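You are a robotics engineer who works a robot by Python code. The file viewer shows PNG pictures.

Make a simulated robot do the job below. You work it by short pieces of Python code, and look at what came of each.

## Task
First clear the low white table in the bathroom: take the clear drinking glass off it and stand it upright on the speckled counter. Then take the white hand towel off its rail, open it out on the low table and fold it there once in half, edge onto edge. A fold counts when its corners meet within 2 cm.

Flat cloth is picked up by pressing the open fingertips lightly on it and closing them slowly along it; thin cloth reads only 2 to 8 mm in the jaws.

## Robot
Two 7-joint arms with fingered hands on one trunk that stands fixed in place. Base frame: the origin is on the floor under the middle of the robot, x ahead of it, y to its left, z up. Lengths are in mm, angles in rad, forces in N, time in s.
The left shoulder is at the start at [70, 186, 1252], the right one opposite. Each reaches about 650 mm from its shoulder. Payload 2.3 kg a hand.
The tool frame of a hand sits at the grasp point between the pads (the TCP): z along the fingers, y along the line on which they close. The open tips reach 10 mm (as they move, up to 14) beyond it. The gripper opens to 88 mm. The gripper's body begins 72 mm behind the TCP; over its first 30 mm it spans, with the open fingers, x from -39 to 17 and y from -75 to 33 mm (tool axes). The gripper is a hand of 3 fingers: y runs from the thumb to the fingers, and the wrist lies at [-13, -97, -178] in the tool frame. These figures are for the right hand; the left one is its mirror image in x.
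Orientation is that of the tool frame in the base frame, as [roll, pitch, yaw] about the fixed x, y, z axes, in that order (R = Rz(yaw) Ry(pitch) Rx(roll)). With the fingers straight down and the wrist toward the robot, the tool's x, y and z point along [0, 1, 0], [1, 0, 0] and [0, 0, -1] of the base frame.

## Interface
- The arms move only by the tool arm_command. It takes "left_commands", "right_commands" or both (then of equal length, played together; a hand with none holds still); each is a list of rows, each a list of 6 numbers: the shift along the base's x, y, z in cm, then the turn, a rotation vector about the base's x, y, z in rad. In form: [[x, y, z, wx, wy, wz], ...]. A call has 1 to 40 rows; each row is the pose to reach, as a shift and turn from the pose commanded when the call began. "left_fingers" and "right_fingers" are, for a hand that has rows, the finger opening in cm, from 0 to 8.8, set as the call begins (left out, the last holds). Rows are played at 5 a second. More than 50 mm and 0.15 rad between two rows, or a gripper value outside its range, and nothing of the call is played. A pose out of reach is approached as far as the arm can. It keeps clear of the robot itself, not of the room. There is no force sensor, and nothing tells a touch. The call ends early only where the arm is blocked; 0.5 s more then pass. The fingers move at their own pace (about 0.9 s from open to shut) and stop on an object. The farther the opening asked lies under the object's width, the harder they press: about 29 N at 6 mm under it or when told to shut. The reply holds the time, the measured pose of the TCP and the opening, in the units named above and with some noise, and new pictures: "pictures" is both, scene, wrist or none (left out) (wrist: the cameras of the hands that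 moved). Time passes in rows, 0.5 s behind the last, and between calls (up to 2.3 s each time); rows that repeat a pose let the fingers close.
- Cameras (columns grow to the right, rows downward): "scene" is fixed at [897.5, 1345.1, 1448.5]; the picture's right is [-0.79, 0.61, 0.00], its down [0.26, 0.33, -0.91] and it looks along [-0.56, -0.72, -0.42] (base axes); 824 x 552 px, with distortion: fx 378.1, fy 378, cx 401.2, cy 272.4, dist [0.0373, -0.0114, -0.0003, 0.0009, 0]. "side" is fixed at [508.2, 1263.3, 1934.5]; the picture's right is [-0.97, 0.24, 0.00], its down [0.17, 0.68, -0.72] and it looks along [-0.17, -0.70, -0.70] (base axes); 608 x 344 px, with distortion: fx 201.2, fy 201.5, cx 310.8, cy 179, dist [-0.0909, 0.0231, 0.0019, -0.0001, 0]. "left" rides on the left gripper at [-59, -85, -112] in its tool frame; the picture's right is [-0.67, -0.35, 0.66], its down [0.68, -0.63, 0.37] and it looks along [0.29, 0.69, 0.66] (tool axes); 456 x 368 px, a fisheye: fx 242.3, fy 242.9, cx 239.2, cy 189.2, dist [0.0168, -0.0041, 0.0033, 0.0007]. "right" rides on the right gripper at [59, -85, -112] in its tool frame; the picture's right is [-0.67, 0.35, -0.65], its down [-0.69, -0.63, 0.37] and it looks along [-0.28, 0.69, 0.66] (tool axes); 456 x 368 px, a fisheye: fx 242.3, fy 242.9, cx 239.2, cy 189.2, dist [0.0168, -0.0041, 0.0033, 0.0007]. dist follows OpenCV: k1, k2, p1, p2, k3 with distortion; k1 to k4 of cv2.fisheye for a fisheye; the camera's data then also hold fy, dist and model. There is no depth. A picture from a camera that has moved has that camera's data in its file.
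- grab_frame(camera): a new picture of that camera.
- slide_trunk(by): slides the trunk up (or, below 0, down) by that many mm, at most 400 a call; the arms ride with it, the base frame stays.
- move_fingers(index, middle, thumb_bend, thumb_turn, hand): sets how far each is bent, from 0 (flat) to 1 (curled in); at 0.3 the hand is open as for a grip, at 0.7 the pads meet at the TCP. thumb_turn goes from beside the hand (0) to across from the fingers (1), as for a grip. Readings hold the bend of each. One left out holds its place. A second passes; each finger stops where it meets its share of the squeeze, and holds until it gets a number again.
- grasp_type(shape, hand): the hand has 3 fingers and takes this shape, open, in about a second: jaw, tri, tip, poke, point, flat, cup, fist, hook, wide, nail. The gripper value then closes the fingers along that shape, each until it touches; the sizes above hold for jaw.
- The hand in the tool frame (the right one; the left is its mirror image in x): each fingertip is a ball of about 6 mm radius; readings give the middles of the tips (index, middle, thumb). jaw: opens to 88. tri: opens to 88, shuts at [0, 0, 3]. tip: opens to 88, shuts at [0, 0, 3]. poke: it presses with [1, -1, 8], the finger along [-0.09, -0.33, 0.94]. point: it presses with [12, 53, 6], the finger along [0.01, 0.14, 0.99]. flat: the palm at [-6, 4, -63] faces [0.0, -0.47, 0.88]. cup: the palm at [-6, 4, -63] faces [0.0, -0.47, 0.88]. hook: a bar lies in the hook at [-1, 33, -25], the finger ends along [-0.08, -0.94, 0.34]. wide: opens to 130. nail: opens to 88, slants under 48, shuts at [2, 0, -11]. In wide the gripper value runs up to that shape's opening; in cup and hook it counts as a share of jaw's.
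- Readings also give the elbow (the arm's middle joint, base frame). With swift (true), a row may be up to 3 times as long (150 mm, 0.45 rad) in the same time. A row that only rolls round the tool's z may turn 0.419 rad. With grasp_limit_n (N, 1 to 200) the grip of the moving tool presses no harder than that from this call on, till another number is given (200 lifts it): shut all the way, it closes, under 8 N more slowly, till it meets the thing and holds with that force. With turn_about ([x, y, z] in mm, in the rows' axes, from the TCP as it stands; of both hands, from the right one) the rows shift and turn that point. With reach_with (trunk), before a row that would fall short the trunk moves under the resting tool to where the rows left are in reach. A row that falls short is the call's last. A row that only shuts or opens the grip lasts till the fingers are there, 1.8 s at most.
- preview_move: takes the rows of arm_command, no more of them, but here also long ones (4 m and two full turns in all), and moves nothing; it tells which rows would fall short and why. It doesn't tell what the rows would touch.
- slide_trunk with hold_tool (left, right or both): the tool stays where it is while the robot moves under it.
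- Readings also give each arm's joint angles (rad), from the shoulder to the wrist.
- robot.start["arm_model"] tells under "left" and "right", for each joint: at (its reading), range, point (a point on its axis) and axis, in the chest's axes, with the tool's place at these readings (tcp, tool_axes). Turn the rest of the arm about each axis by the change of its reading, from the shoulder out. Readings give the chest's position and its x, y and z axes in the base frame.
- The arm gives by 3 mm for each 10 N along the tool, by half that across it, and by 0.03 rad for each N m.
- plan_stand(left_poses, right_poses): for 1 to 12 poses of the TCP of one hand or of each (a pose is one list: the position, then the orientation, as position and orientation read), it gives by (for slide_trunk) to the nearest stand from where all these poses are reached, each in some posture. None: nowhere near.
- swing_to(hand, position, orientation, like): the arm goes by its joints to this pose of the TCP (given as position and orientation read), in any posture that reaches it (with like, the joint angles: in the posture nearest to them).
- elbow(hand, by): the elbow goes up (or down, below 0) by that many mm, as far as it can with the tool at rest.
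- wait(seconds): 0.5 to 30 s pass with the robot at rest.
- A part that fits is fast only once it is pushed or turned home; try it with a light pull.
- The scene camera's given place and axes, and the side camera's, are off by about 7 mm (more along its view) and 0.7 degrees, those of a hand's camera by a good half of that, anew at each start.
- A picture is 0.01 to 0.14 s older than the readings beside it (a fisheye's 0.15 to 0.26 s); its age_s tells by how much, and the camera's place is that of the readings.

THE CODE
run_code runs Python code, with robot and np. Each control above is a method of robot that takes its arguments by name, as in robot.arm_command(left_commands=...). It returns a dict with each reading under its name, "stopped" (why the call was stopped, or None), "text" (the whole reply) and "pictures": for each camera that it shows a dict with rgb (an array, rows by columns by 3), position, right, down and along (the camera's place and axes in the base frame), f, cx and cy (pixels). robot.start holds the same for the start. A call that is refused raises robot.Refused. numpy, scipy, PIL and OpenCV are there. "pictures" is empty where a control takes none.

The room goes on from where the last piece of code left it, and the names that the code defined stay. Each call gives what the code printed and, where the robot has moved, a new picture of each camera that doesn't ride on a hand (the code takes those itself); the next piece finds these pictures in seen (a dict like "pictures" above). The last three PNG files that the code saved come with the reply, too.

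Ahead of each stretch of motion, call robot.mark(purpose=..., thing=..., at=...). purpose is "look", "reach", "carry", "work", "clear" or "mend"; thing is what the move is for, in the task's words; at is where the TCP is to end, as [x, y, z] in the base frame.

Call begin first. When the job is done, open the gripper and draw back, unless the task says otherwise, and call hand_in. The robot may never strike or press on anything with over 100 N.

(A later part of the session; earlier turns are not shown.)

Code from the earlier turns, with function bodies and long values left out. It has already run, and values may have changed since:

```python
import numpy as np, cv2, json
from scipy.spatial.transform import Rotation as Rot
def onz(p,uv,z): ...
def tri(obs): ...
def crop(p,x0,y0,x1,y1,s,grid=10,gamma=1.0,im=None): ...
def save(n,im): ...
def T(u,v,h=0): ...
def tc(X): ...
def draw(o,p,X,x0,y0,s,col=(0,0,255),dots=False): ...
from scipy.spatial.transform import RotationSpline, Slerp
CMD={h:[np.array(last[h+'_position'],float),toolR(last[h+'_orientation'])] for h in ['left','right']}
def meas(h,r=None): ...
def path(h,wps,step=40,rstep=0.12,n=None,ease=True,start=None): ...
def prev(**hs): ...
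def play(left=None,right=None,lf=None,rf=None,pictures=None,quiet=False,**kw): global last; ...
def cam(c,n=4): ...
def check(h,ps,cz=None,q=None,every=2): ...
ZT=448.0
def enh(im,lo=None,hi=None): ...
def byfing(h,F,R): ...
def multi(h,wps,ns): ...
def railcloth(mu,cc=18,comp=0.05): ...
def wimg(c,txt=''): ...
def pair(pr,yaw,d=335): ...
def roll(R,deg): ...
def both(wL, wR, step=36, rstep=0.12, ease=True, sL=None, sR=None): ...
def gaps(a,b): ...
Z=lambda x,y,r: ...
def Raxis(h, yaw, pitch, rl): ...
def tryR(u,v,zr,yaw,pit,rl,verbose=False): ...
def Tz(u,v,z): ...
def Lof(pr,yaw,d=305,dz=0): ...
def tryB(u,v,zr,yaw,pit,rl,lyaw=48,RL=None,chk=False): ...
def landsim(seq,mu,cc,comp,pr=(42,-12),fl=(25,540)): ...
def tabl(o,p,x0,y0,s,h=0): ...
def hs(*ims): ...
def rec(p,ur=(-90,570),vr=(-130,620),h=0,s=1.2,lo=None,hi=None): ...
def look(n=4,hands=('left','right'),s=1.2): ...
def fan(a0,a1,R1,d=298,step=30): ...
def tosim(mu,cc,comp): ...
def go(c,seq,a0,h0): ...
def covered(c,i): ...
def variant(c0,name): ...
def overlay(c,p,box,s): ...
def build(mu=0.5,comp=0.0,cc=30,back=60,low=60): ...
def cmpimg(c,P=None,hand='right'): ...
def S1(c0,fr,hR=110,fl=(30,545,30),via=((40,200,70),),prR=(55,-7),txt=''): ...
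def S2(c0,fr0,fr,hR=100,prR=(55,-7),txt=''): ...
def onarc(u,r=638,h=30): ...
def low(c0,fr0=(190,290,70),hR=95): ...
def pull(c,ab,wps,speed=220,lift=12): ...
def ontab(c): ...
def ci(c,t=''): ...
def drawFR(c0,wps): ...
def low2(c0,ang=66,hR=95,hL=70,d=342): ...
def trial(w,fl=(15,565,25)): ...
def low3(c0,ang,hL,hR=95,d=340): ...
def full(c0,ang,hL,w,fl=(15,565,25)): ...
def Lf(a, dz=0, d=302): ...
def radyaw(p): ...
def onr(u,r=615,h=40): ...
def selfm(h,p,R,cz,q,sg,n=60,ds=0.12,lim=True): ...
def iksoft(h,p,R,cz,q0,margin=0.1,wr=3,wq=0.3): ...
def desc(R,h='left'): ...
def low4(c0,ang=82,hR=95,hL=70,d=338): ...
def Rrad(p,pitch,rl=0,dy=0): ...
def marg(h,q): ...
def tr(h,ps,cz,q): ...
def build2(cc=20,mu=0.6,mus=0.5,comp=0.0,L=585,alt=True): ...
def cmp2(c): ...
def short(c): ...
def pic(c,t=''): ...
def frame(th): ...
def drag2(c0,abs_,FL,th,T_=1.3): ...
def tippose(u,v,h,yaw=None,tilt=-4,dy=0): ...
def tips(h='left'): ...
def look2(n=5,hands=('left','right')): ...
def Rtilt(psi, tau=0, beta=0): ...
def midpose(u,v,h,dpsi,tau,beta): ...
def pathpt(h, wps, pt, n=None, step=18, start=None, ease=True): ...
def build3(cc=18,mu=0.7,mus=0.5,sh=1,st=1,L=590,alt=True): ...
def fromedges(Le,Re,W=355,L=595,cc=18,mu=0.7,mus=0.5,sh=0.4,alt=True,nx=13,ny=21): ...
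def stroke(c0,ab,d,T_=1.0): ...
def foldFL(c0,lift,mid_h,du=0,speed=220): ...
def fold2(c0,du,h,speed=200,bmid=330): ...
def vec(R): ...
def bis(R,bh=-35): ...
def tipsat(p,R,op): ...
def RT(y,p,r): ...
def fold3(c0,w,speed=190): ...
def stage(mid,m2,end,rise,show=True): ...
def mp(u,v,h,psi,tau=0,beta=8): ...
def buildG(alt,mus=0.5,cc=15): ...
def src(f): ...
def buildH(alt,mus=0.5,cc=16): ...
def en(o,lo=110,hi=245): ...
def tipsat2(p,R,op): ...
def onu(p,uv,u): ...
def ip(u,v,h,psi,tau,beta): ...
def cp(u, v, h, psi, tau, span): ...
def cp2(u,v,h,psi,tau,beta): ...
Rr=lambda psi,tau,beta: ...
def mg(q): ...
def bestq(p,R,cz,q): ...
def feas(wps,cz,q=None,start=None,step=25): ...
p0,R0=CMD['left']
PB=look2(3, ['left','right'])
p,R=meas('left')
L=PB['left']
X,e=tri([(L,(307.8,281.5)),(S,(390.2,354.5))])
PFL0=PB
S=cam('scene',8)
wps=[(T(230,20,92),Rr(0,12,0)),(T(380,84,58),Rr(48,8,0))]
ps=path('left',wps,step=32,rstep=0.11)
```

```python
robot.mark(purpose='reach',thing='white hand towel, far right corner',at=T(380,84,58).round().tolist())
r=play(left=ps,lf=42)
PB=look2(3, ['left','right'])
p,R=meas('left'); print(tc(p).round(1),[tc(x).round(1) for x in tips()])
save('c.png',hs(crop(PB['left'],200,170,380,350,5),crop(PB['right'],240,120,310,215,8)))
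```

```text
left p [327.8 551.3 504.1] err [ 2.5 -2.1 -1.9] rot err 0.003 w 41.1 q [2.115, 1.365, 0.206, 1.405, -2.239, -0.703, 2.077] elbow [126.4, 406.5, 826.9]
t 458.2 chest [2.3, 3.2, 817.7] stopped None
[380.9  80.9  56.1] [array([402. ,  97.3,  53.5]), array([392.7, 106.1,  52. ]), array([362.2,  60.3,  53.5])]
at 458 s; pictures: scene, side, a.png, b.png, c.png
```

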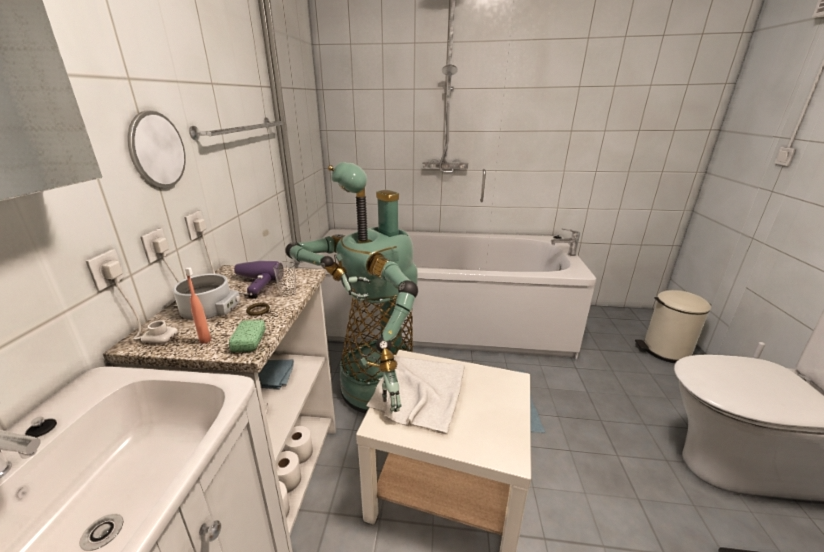

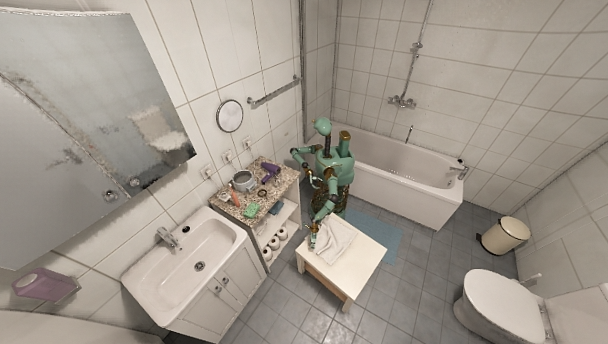

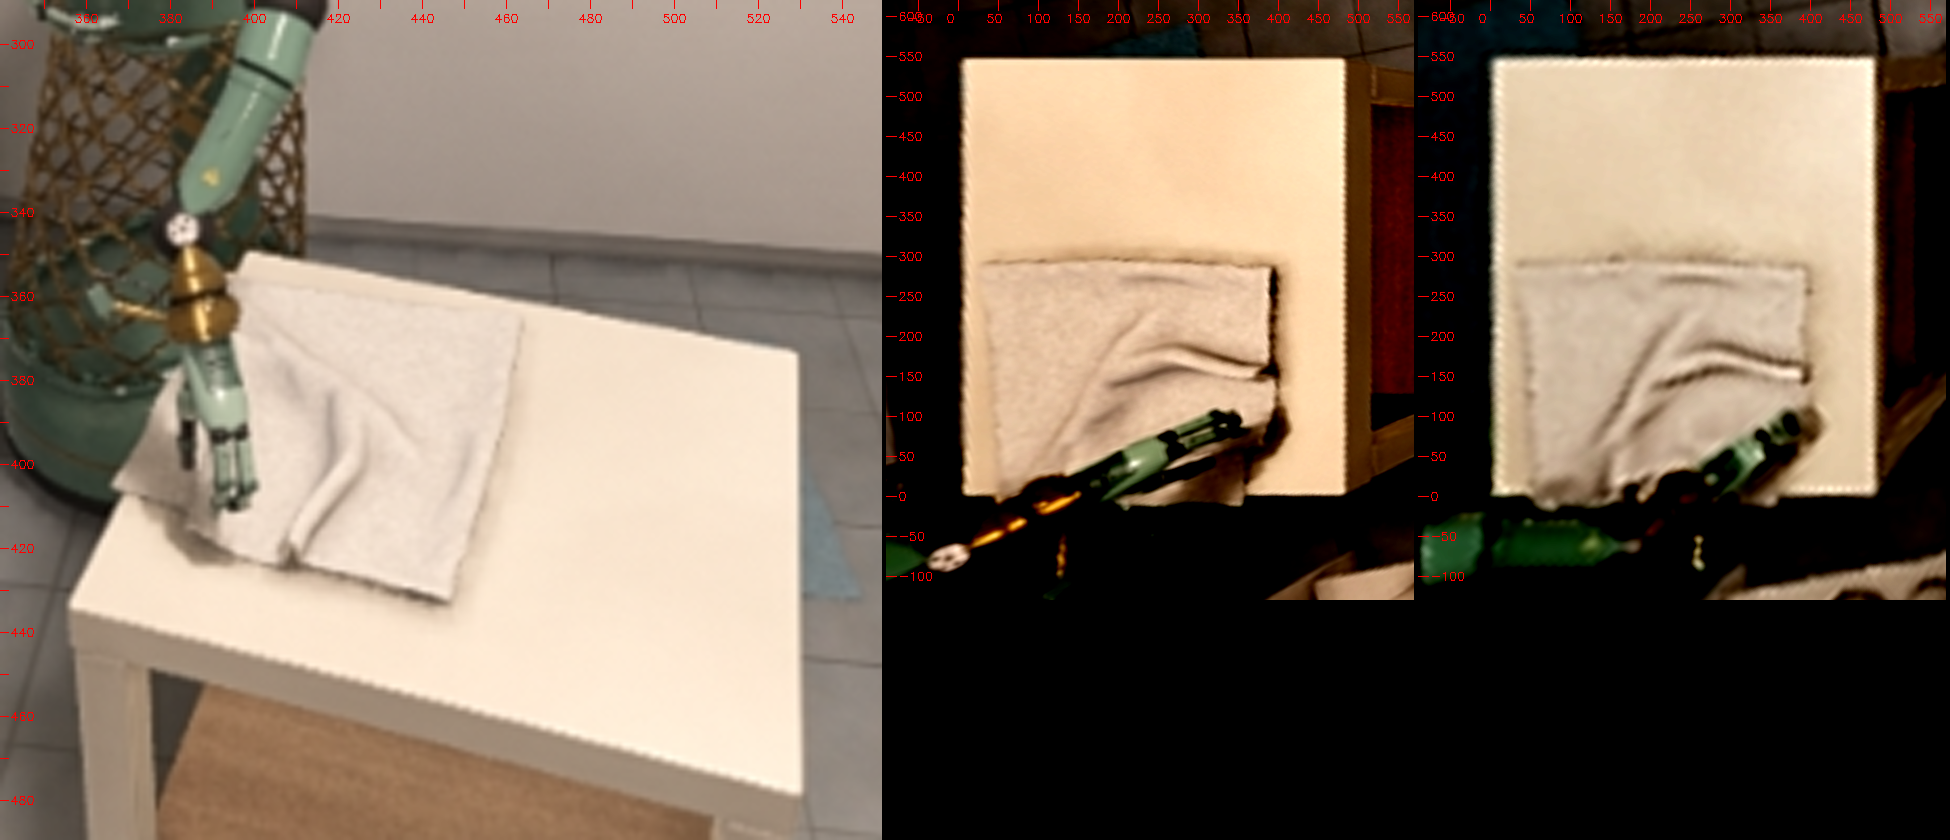

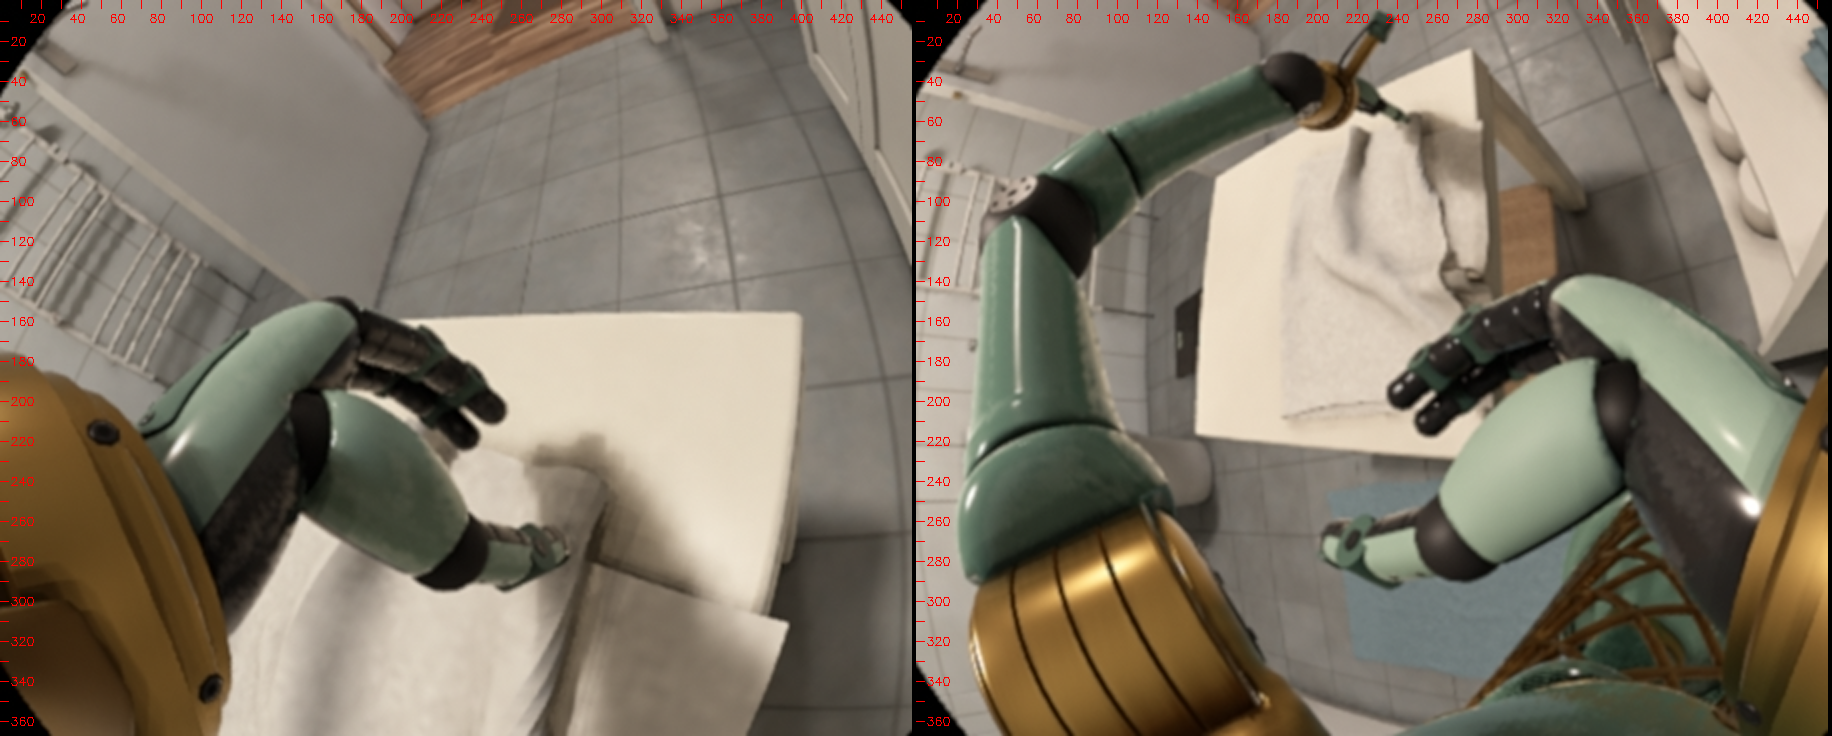

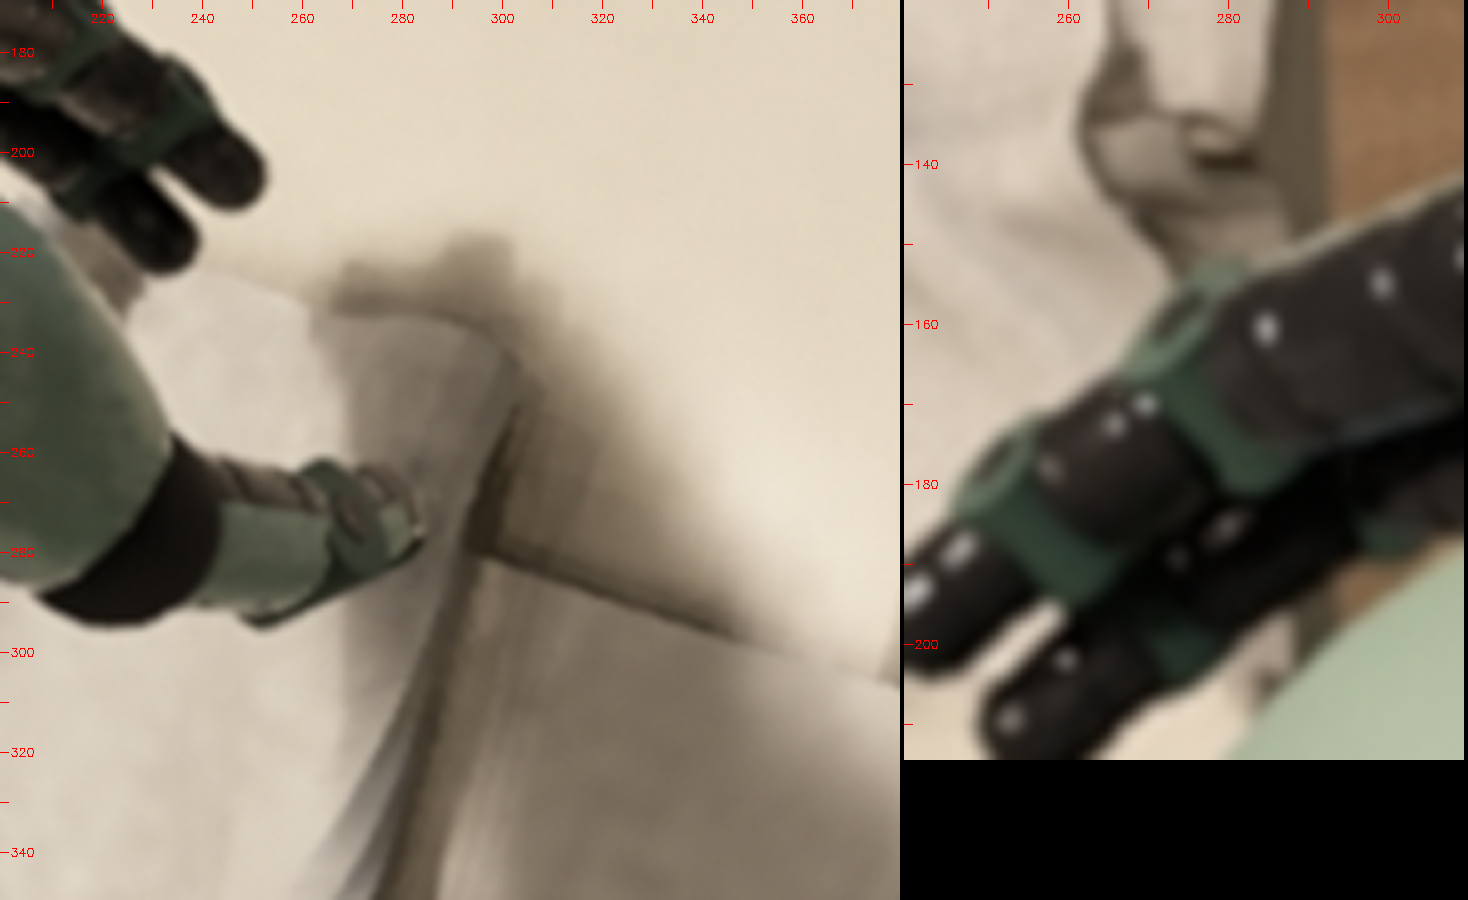

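```python
L=cam('left',5); S0=PFL0['scene']
print('cam',tc(L['position']).round(0))
for nm,uv,h in [('NR',(394.5,311.5),4),('table corner',(401.5,155.5),0),('tbl edge',(377,303),0),('low edge',(297,281),4),('tip',(305,247),2),('tip',(305,247),8),('crest',(291,234),12),('crest',(291,234),18),('edge',(265,231),5),('edge',(265,231),8),('edge',(240,223.5),4),('hem',(293,280),8),('hem',(293,280),15),('hem',(285,305),8),('hem',(285,305),15)]:
    print(nm,h,tc(onz(L,uv,ZT+h)).round(1))
for a,b in [((291,234),(385.5,415.2)),((305,247),(383,418.5)),((298,237.5),(383.3,415.5))]:
    X,e=tri([(L,a),(S0,b)]);print(tc(X).round(1),e)
o=crop(L,240,210,330,330,7); 
save('c.png',hs(enh(o,70,200),enh(crop(S0,372,402,412,432,24),100,250)))
```

```text
cam [357.  -8. 182.]
NR 4 [358.4 -10.8   4. ]
table corner 0 [480.2  -0.9   0. ]
tbl edge 0 [361.9   2.9   0. ]
low edge 4 [364.3  65.6   4. ]
tip 2 [392.2  68.    2. ]
tip 8 [391.   65.5   8. ]
crest 12 [398.5  78.4  12. ]
crest 18 [397.   75.4  18. ]
edge 5 [398.8 107.5   5. ]
edge 8 [398.1 105.6   8. ]
edge 4 [401.8 138.1   4. ]
hem 8 [364.1  67.4   8. ]
hem 15 [363.8  64.3  15. ]
hem 8 [344.1  67.3   8. ]
hem 15 [344.6  64.3  15. ]
[395.9  75.   20.6] [array([-1.2,  0.4]), array([-0.3,  0.1])]
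[393.   66.8   1.7] [array([ 1.7, -0.6]), array([ 0.4, -0.2])]
[395.6  68.4  17.8] [array([ 0.8, -0.3]), array([ 0.2, -0.1])]
at 458 s; pictures: c.png
```

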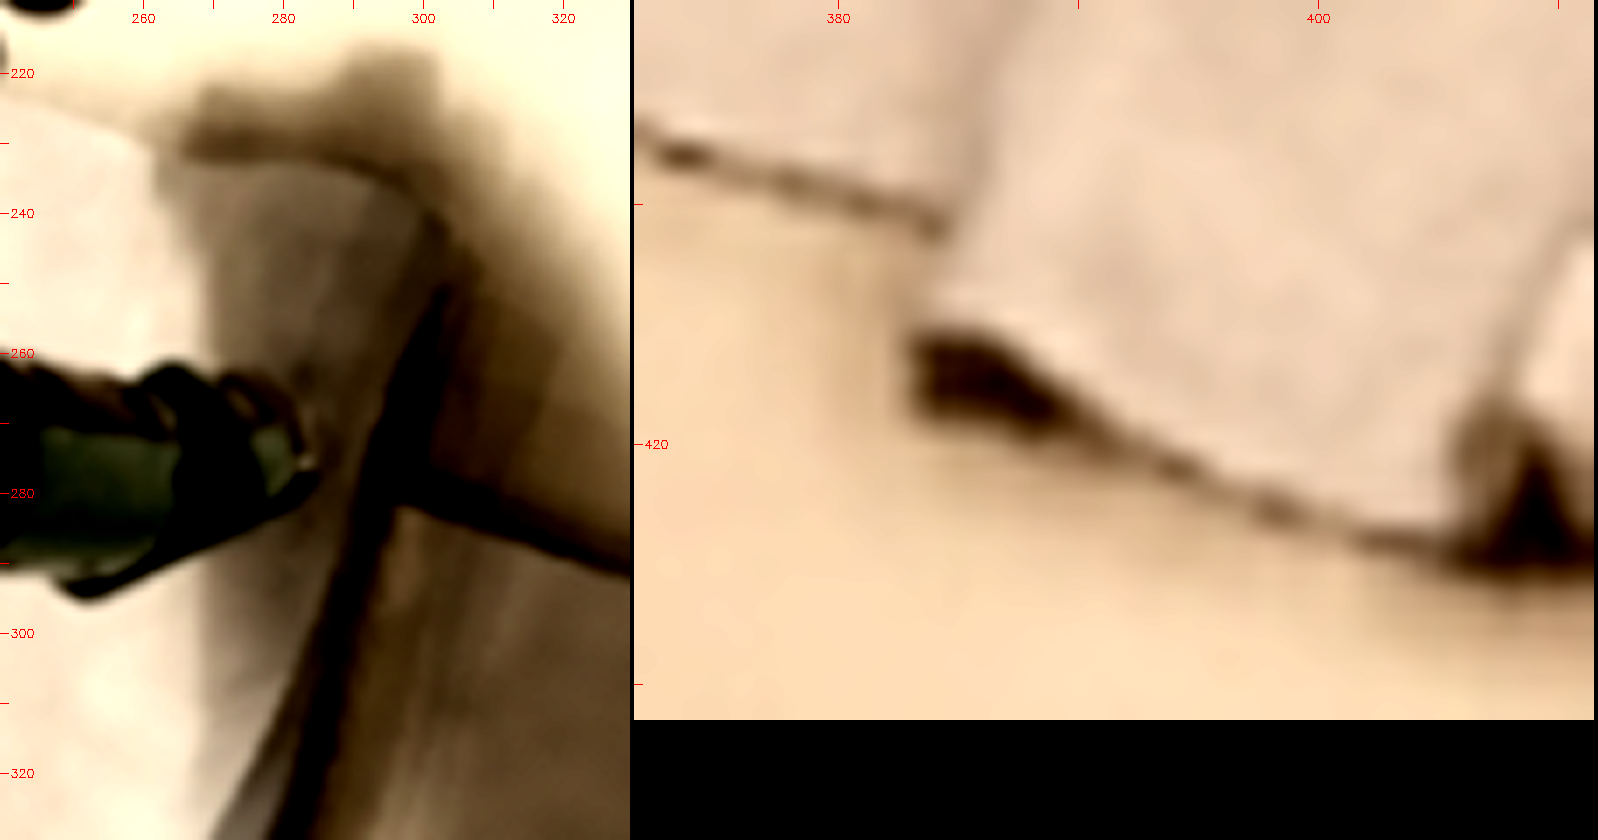

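```python
Rg=Rr(66,7,2)
ERR=np.array([0.9,-3.1,-1.9])
def cmdp(u,v,h,err=None):
    e=ERR if err is None else err
    return T(u-e[0],v-e[1],h-e[2])
g0=(381.5,73,14.2)
print(tipsat2(T(*g0),Rg,30))
g1=(378.8,67,14.6)
print(tipsat2(T(*g1),Rg,-5))
ps=path('left',[(cmdp(381.5,73,32),Rg),(cmdp(*g0),Rg)],step=11,rstep=0.09)
r=prev(left=ps+[(cmdp(*g1),Rg)]); print(len(ps)); check('left',ps,every=3)
o=draw(L,[T(*x) for x in tipsat2(T(*g0),Rg,30)]) if False else None
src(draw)
```

```text
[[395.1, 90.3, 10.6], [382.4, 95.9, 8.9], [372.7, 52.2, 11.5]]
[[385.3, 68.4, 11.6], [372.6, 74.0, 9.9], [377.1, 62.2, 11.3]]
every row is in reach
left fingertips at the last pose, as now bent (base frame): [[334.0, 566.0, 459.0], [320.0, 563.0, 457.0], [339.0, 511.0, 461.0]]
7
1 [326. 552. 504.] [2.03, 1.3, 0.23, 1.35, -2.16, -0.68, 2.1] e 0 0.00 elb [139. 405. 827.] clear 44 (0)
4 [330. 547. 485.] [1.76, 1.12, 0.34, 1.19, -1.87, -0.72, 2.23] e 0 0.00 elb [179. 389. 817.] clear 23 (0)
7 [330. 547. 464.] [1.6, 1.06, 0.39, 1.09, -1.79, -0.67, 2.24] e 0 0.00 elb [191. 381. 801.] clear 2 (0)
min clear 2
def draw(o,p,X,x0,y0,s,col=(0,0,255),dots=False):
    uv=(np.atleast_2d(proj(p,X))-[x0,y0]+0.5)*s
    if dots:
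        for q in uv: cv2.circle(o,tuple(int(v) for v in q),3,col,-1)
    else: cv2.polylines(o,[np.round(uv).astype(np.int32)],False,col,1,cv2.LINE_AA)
at 458 s; pictures: scene, side
```

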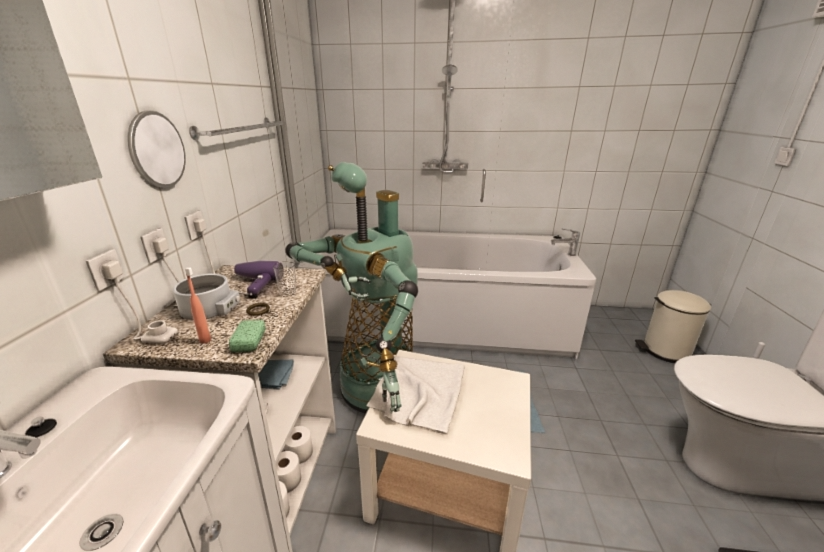

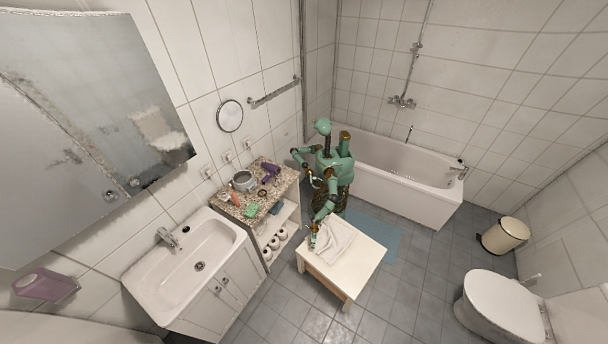

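```python
g0=(382.5,73,14.6); g1=(380.3,67.5,14.8)
ps=path('left',[(cmdp(382.5,73,32),Rg),(cmdp(*g0),Rg)],step=11,rstep=0.09)
robot.mark(purpose='reach',thing='white hand towel, far right corner',at=T(*g0).round().tolist())
r=play(left=ps,lf=30)
PB=look2(3, ['left','right'])
p,R=meas('left'); print(tc(p).round(1),[tc(x).round(1) for x in tips()])
save('c.png',hs(enh(crop(PB['left'],200,170,350,320,6),30,220),crop(PB['scene'],360,390,420,435,14)))
```

```text
left p [333.9 545.3 464.1] err [ 2.8 -2.5 -0.4] rot err 0.007 w 29.7 q [1.639, 1.061, 0.37, 1.126, -1.834, -0.681, 2.292] elbow [189.1, 380.9, 805.2]
t 460.1 chest [2.8, 2.7, 817.6] stopped None
[382.5  72.5  16.1] [array([395.7,  88.6,  14. ]), array([382.7,  94.5,  11.2]), array([375.1,  53. ,  14.6])]
at 460 s; pictures: scene, side, a.png, b.png, c.png
```

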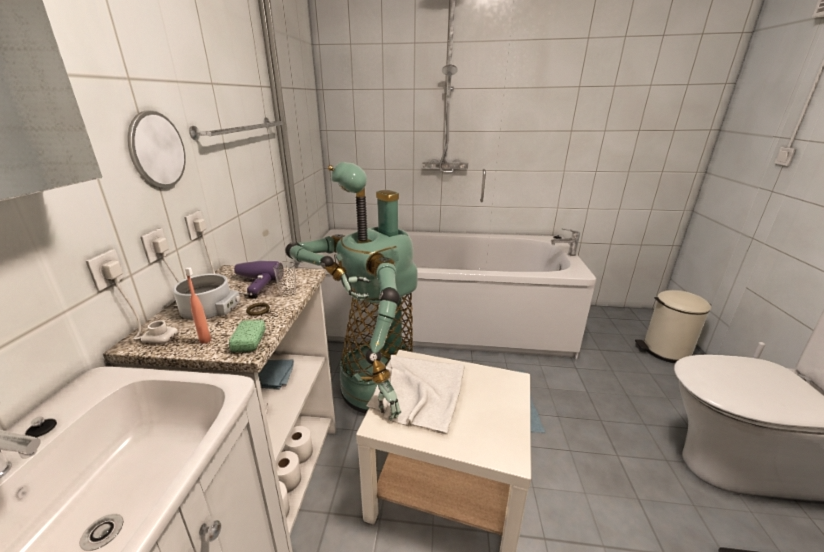

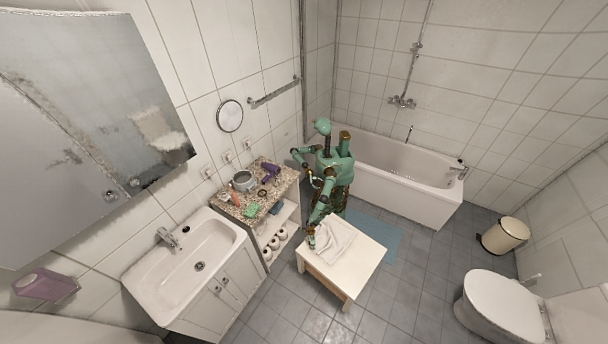

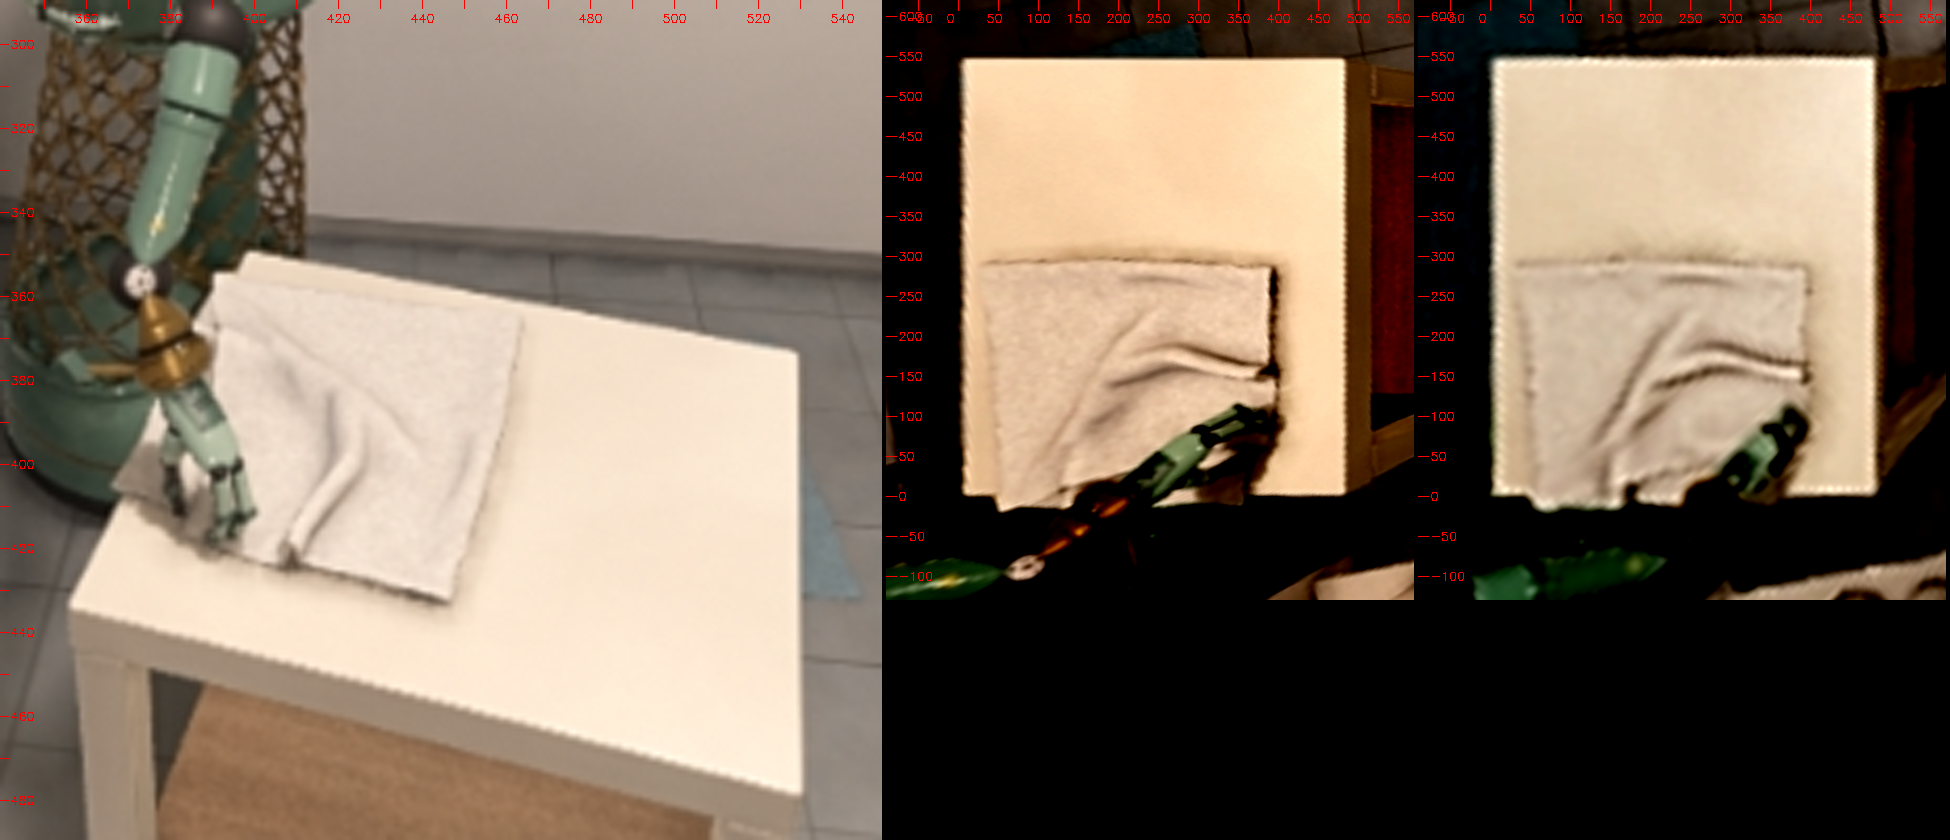

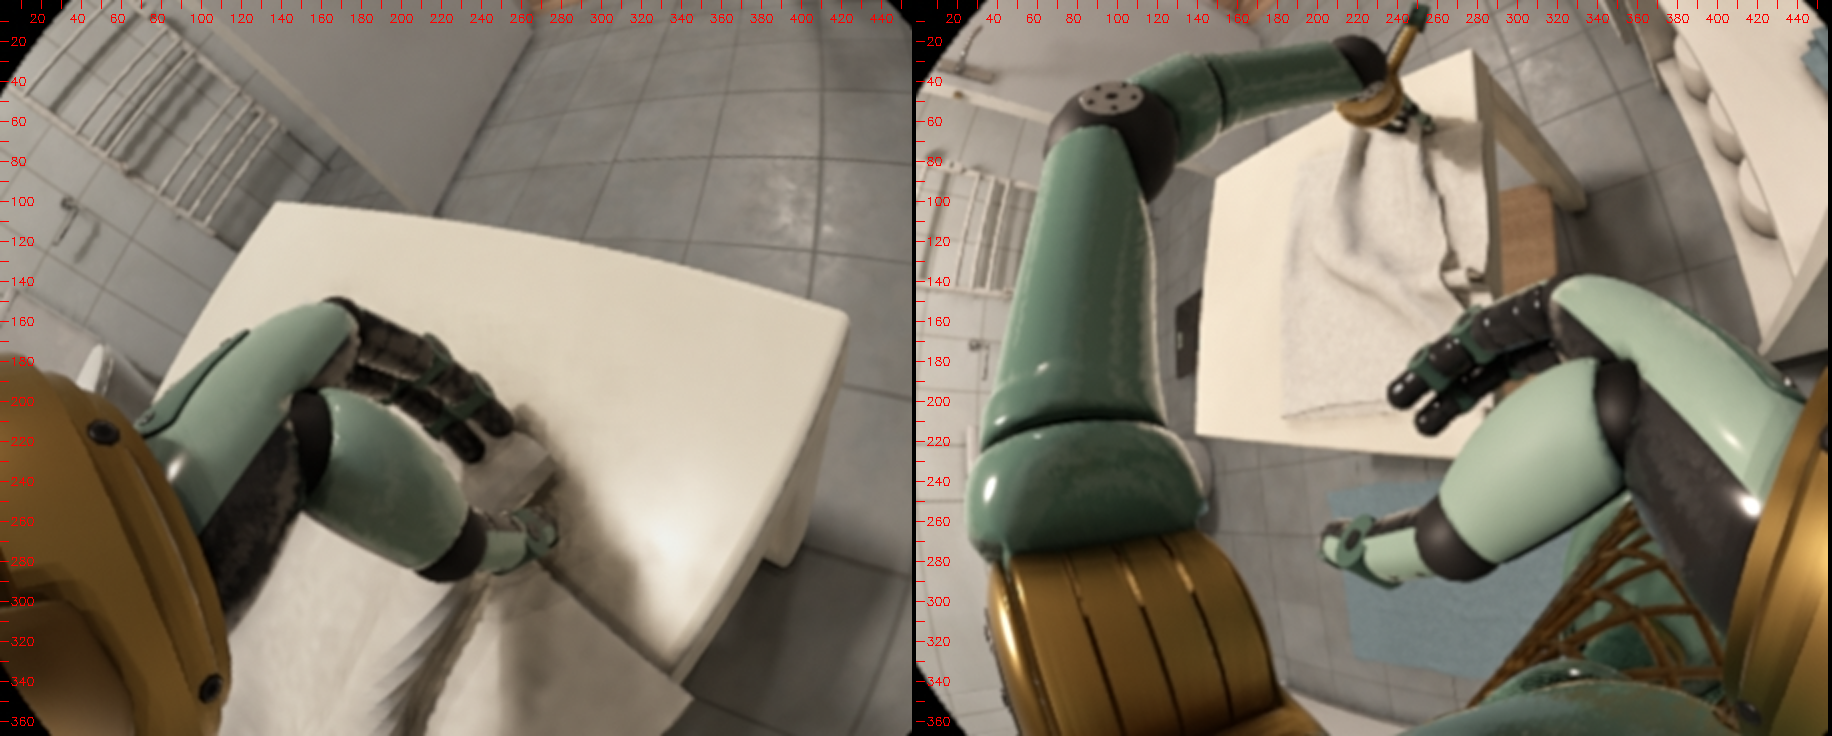

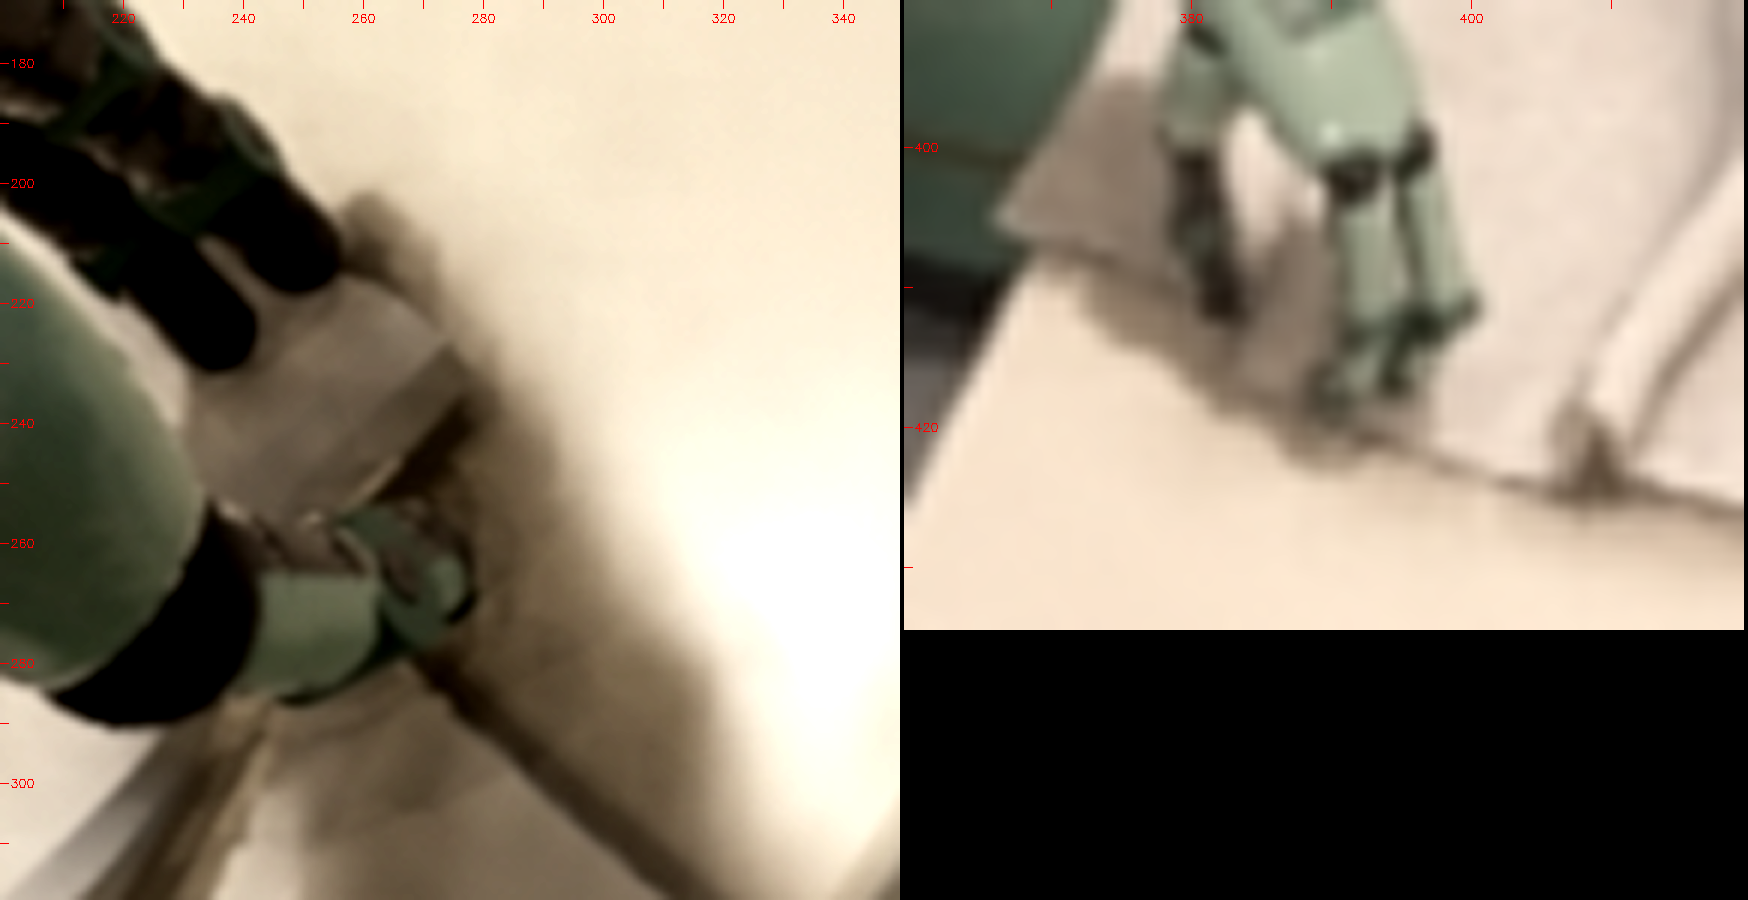

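```python
Rg2=Rr(66,3,-1)
p0,R0=CMD['left']
p1=cmdp(380.5,68,12.6)
ps=[(p0*(1-a)+p1*a+np.array([0,0,-1.0*(a<1)]),Slerp([0,1],Rot.from_matrix([R0,Rg2]))(min(1,a*1.5)).as_matrix()) for a in (0.4,0.8,1)]+[(p1,Rg2)]*3
ps+=path('left',[(cmdp(380,66,42),Rg2)],step=9,start=(p1,Rg2))
robot.mark(purpose='work',thing='white hand towel, far right corner',at=T(380,66,42).round().tolist())
r=play(left=ps,lf=0)
PB=look2(3, ['left','right'])
p,R=meas('left'); print(tc(p).round(1),[tc(x).round(1) for x in tips()])
save('c.png',hs(enh(crop(PB['left'],200,170,350,320,6),30,220),crop(PB['scene'],360,390,420,435,14)))
```

```text
left p [334.8 536.6 490.5] err [ 1.8 -4.  -1.4] rot err 0.006 w 0.1 q [1.792, 1.044, 0.309, 1.218, -1.834, -0.841, 2.258] elbow [193.5, 379.1, 822.6]
t 462.6 chest [4.2, 2.4, 818.5] stopped None
[378.3  64.8  42.5] [array([385.8,  65.7,  39. ]), array([369.4,  70.8,  40.1]), array([374.8,  56.1,  39.2])]
at 463 s; pictures: scene, side, a.png, b.png, c.png
```

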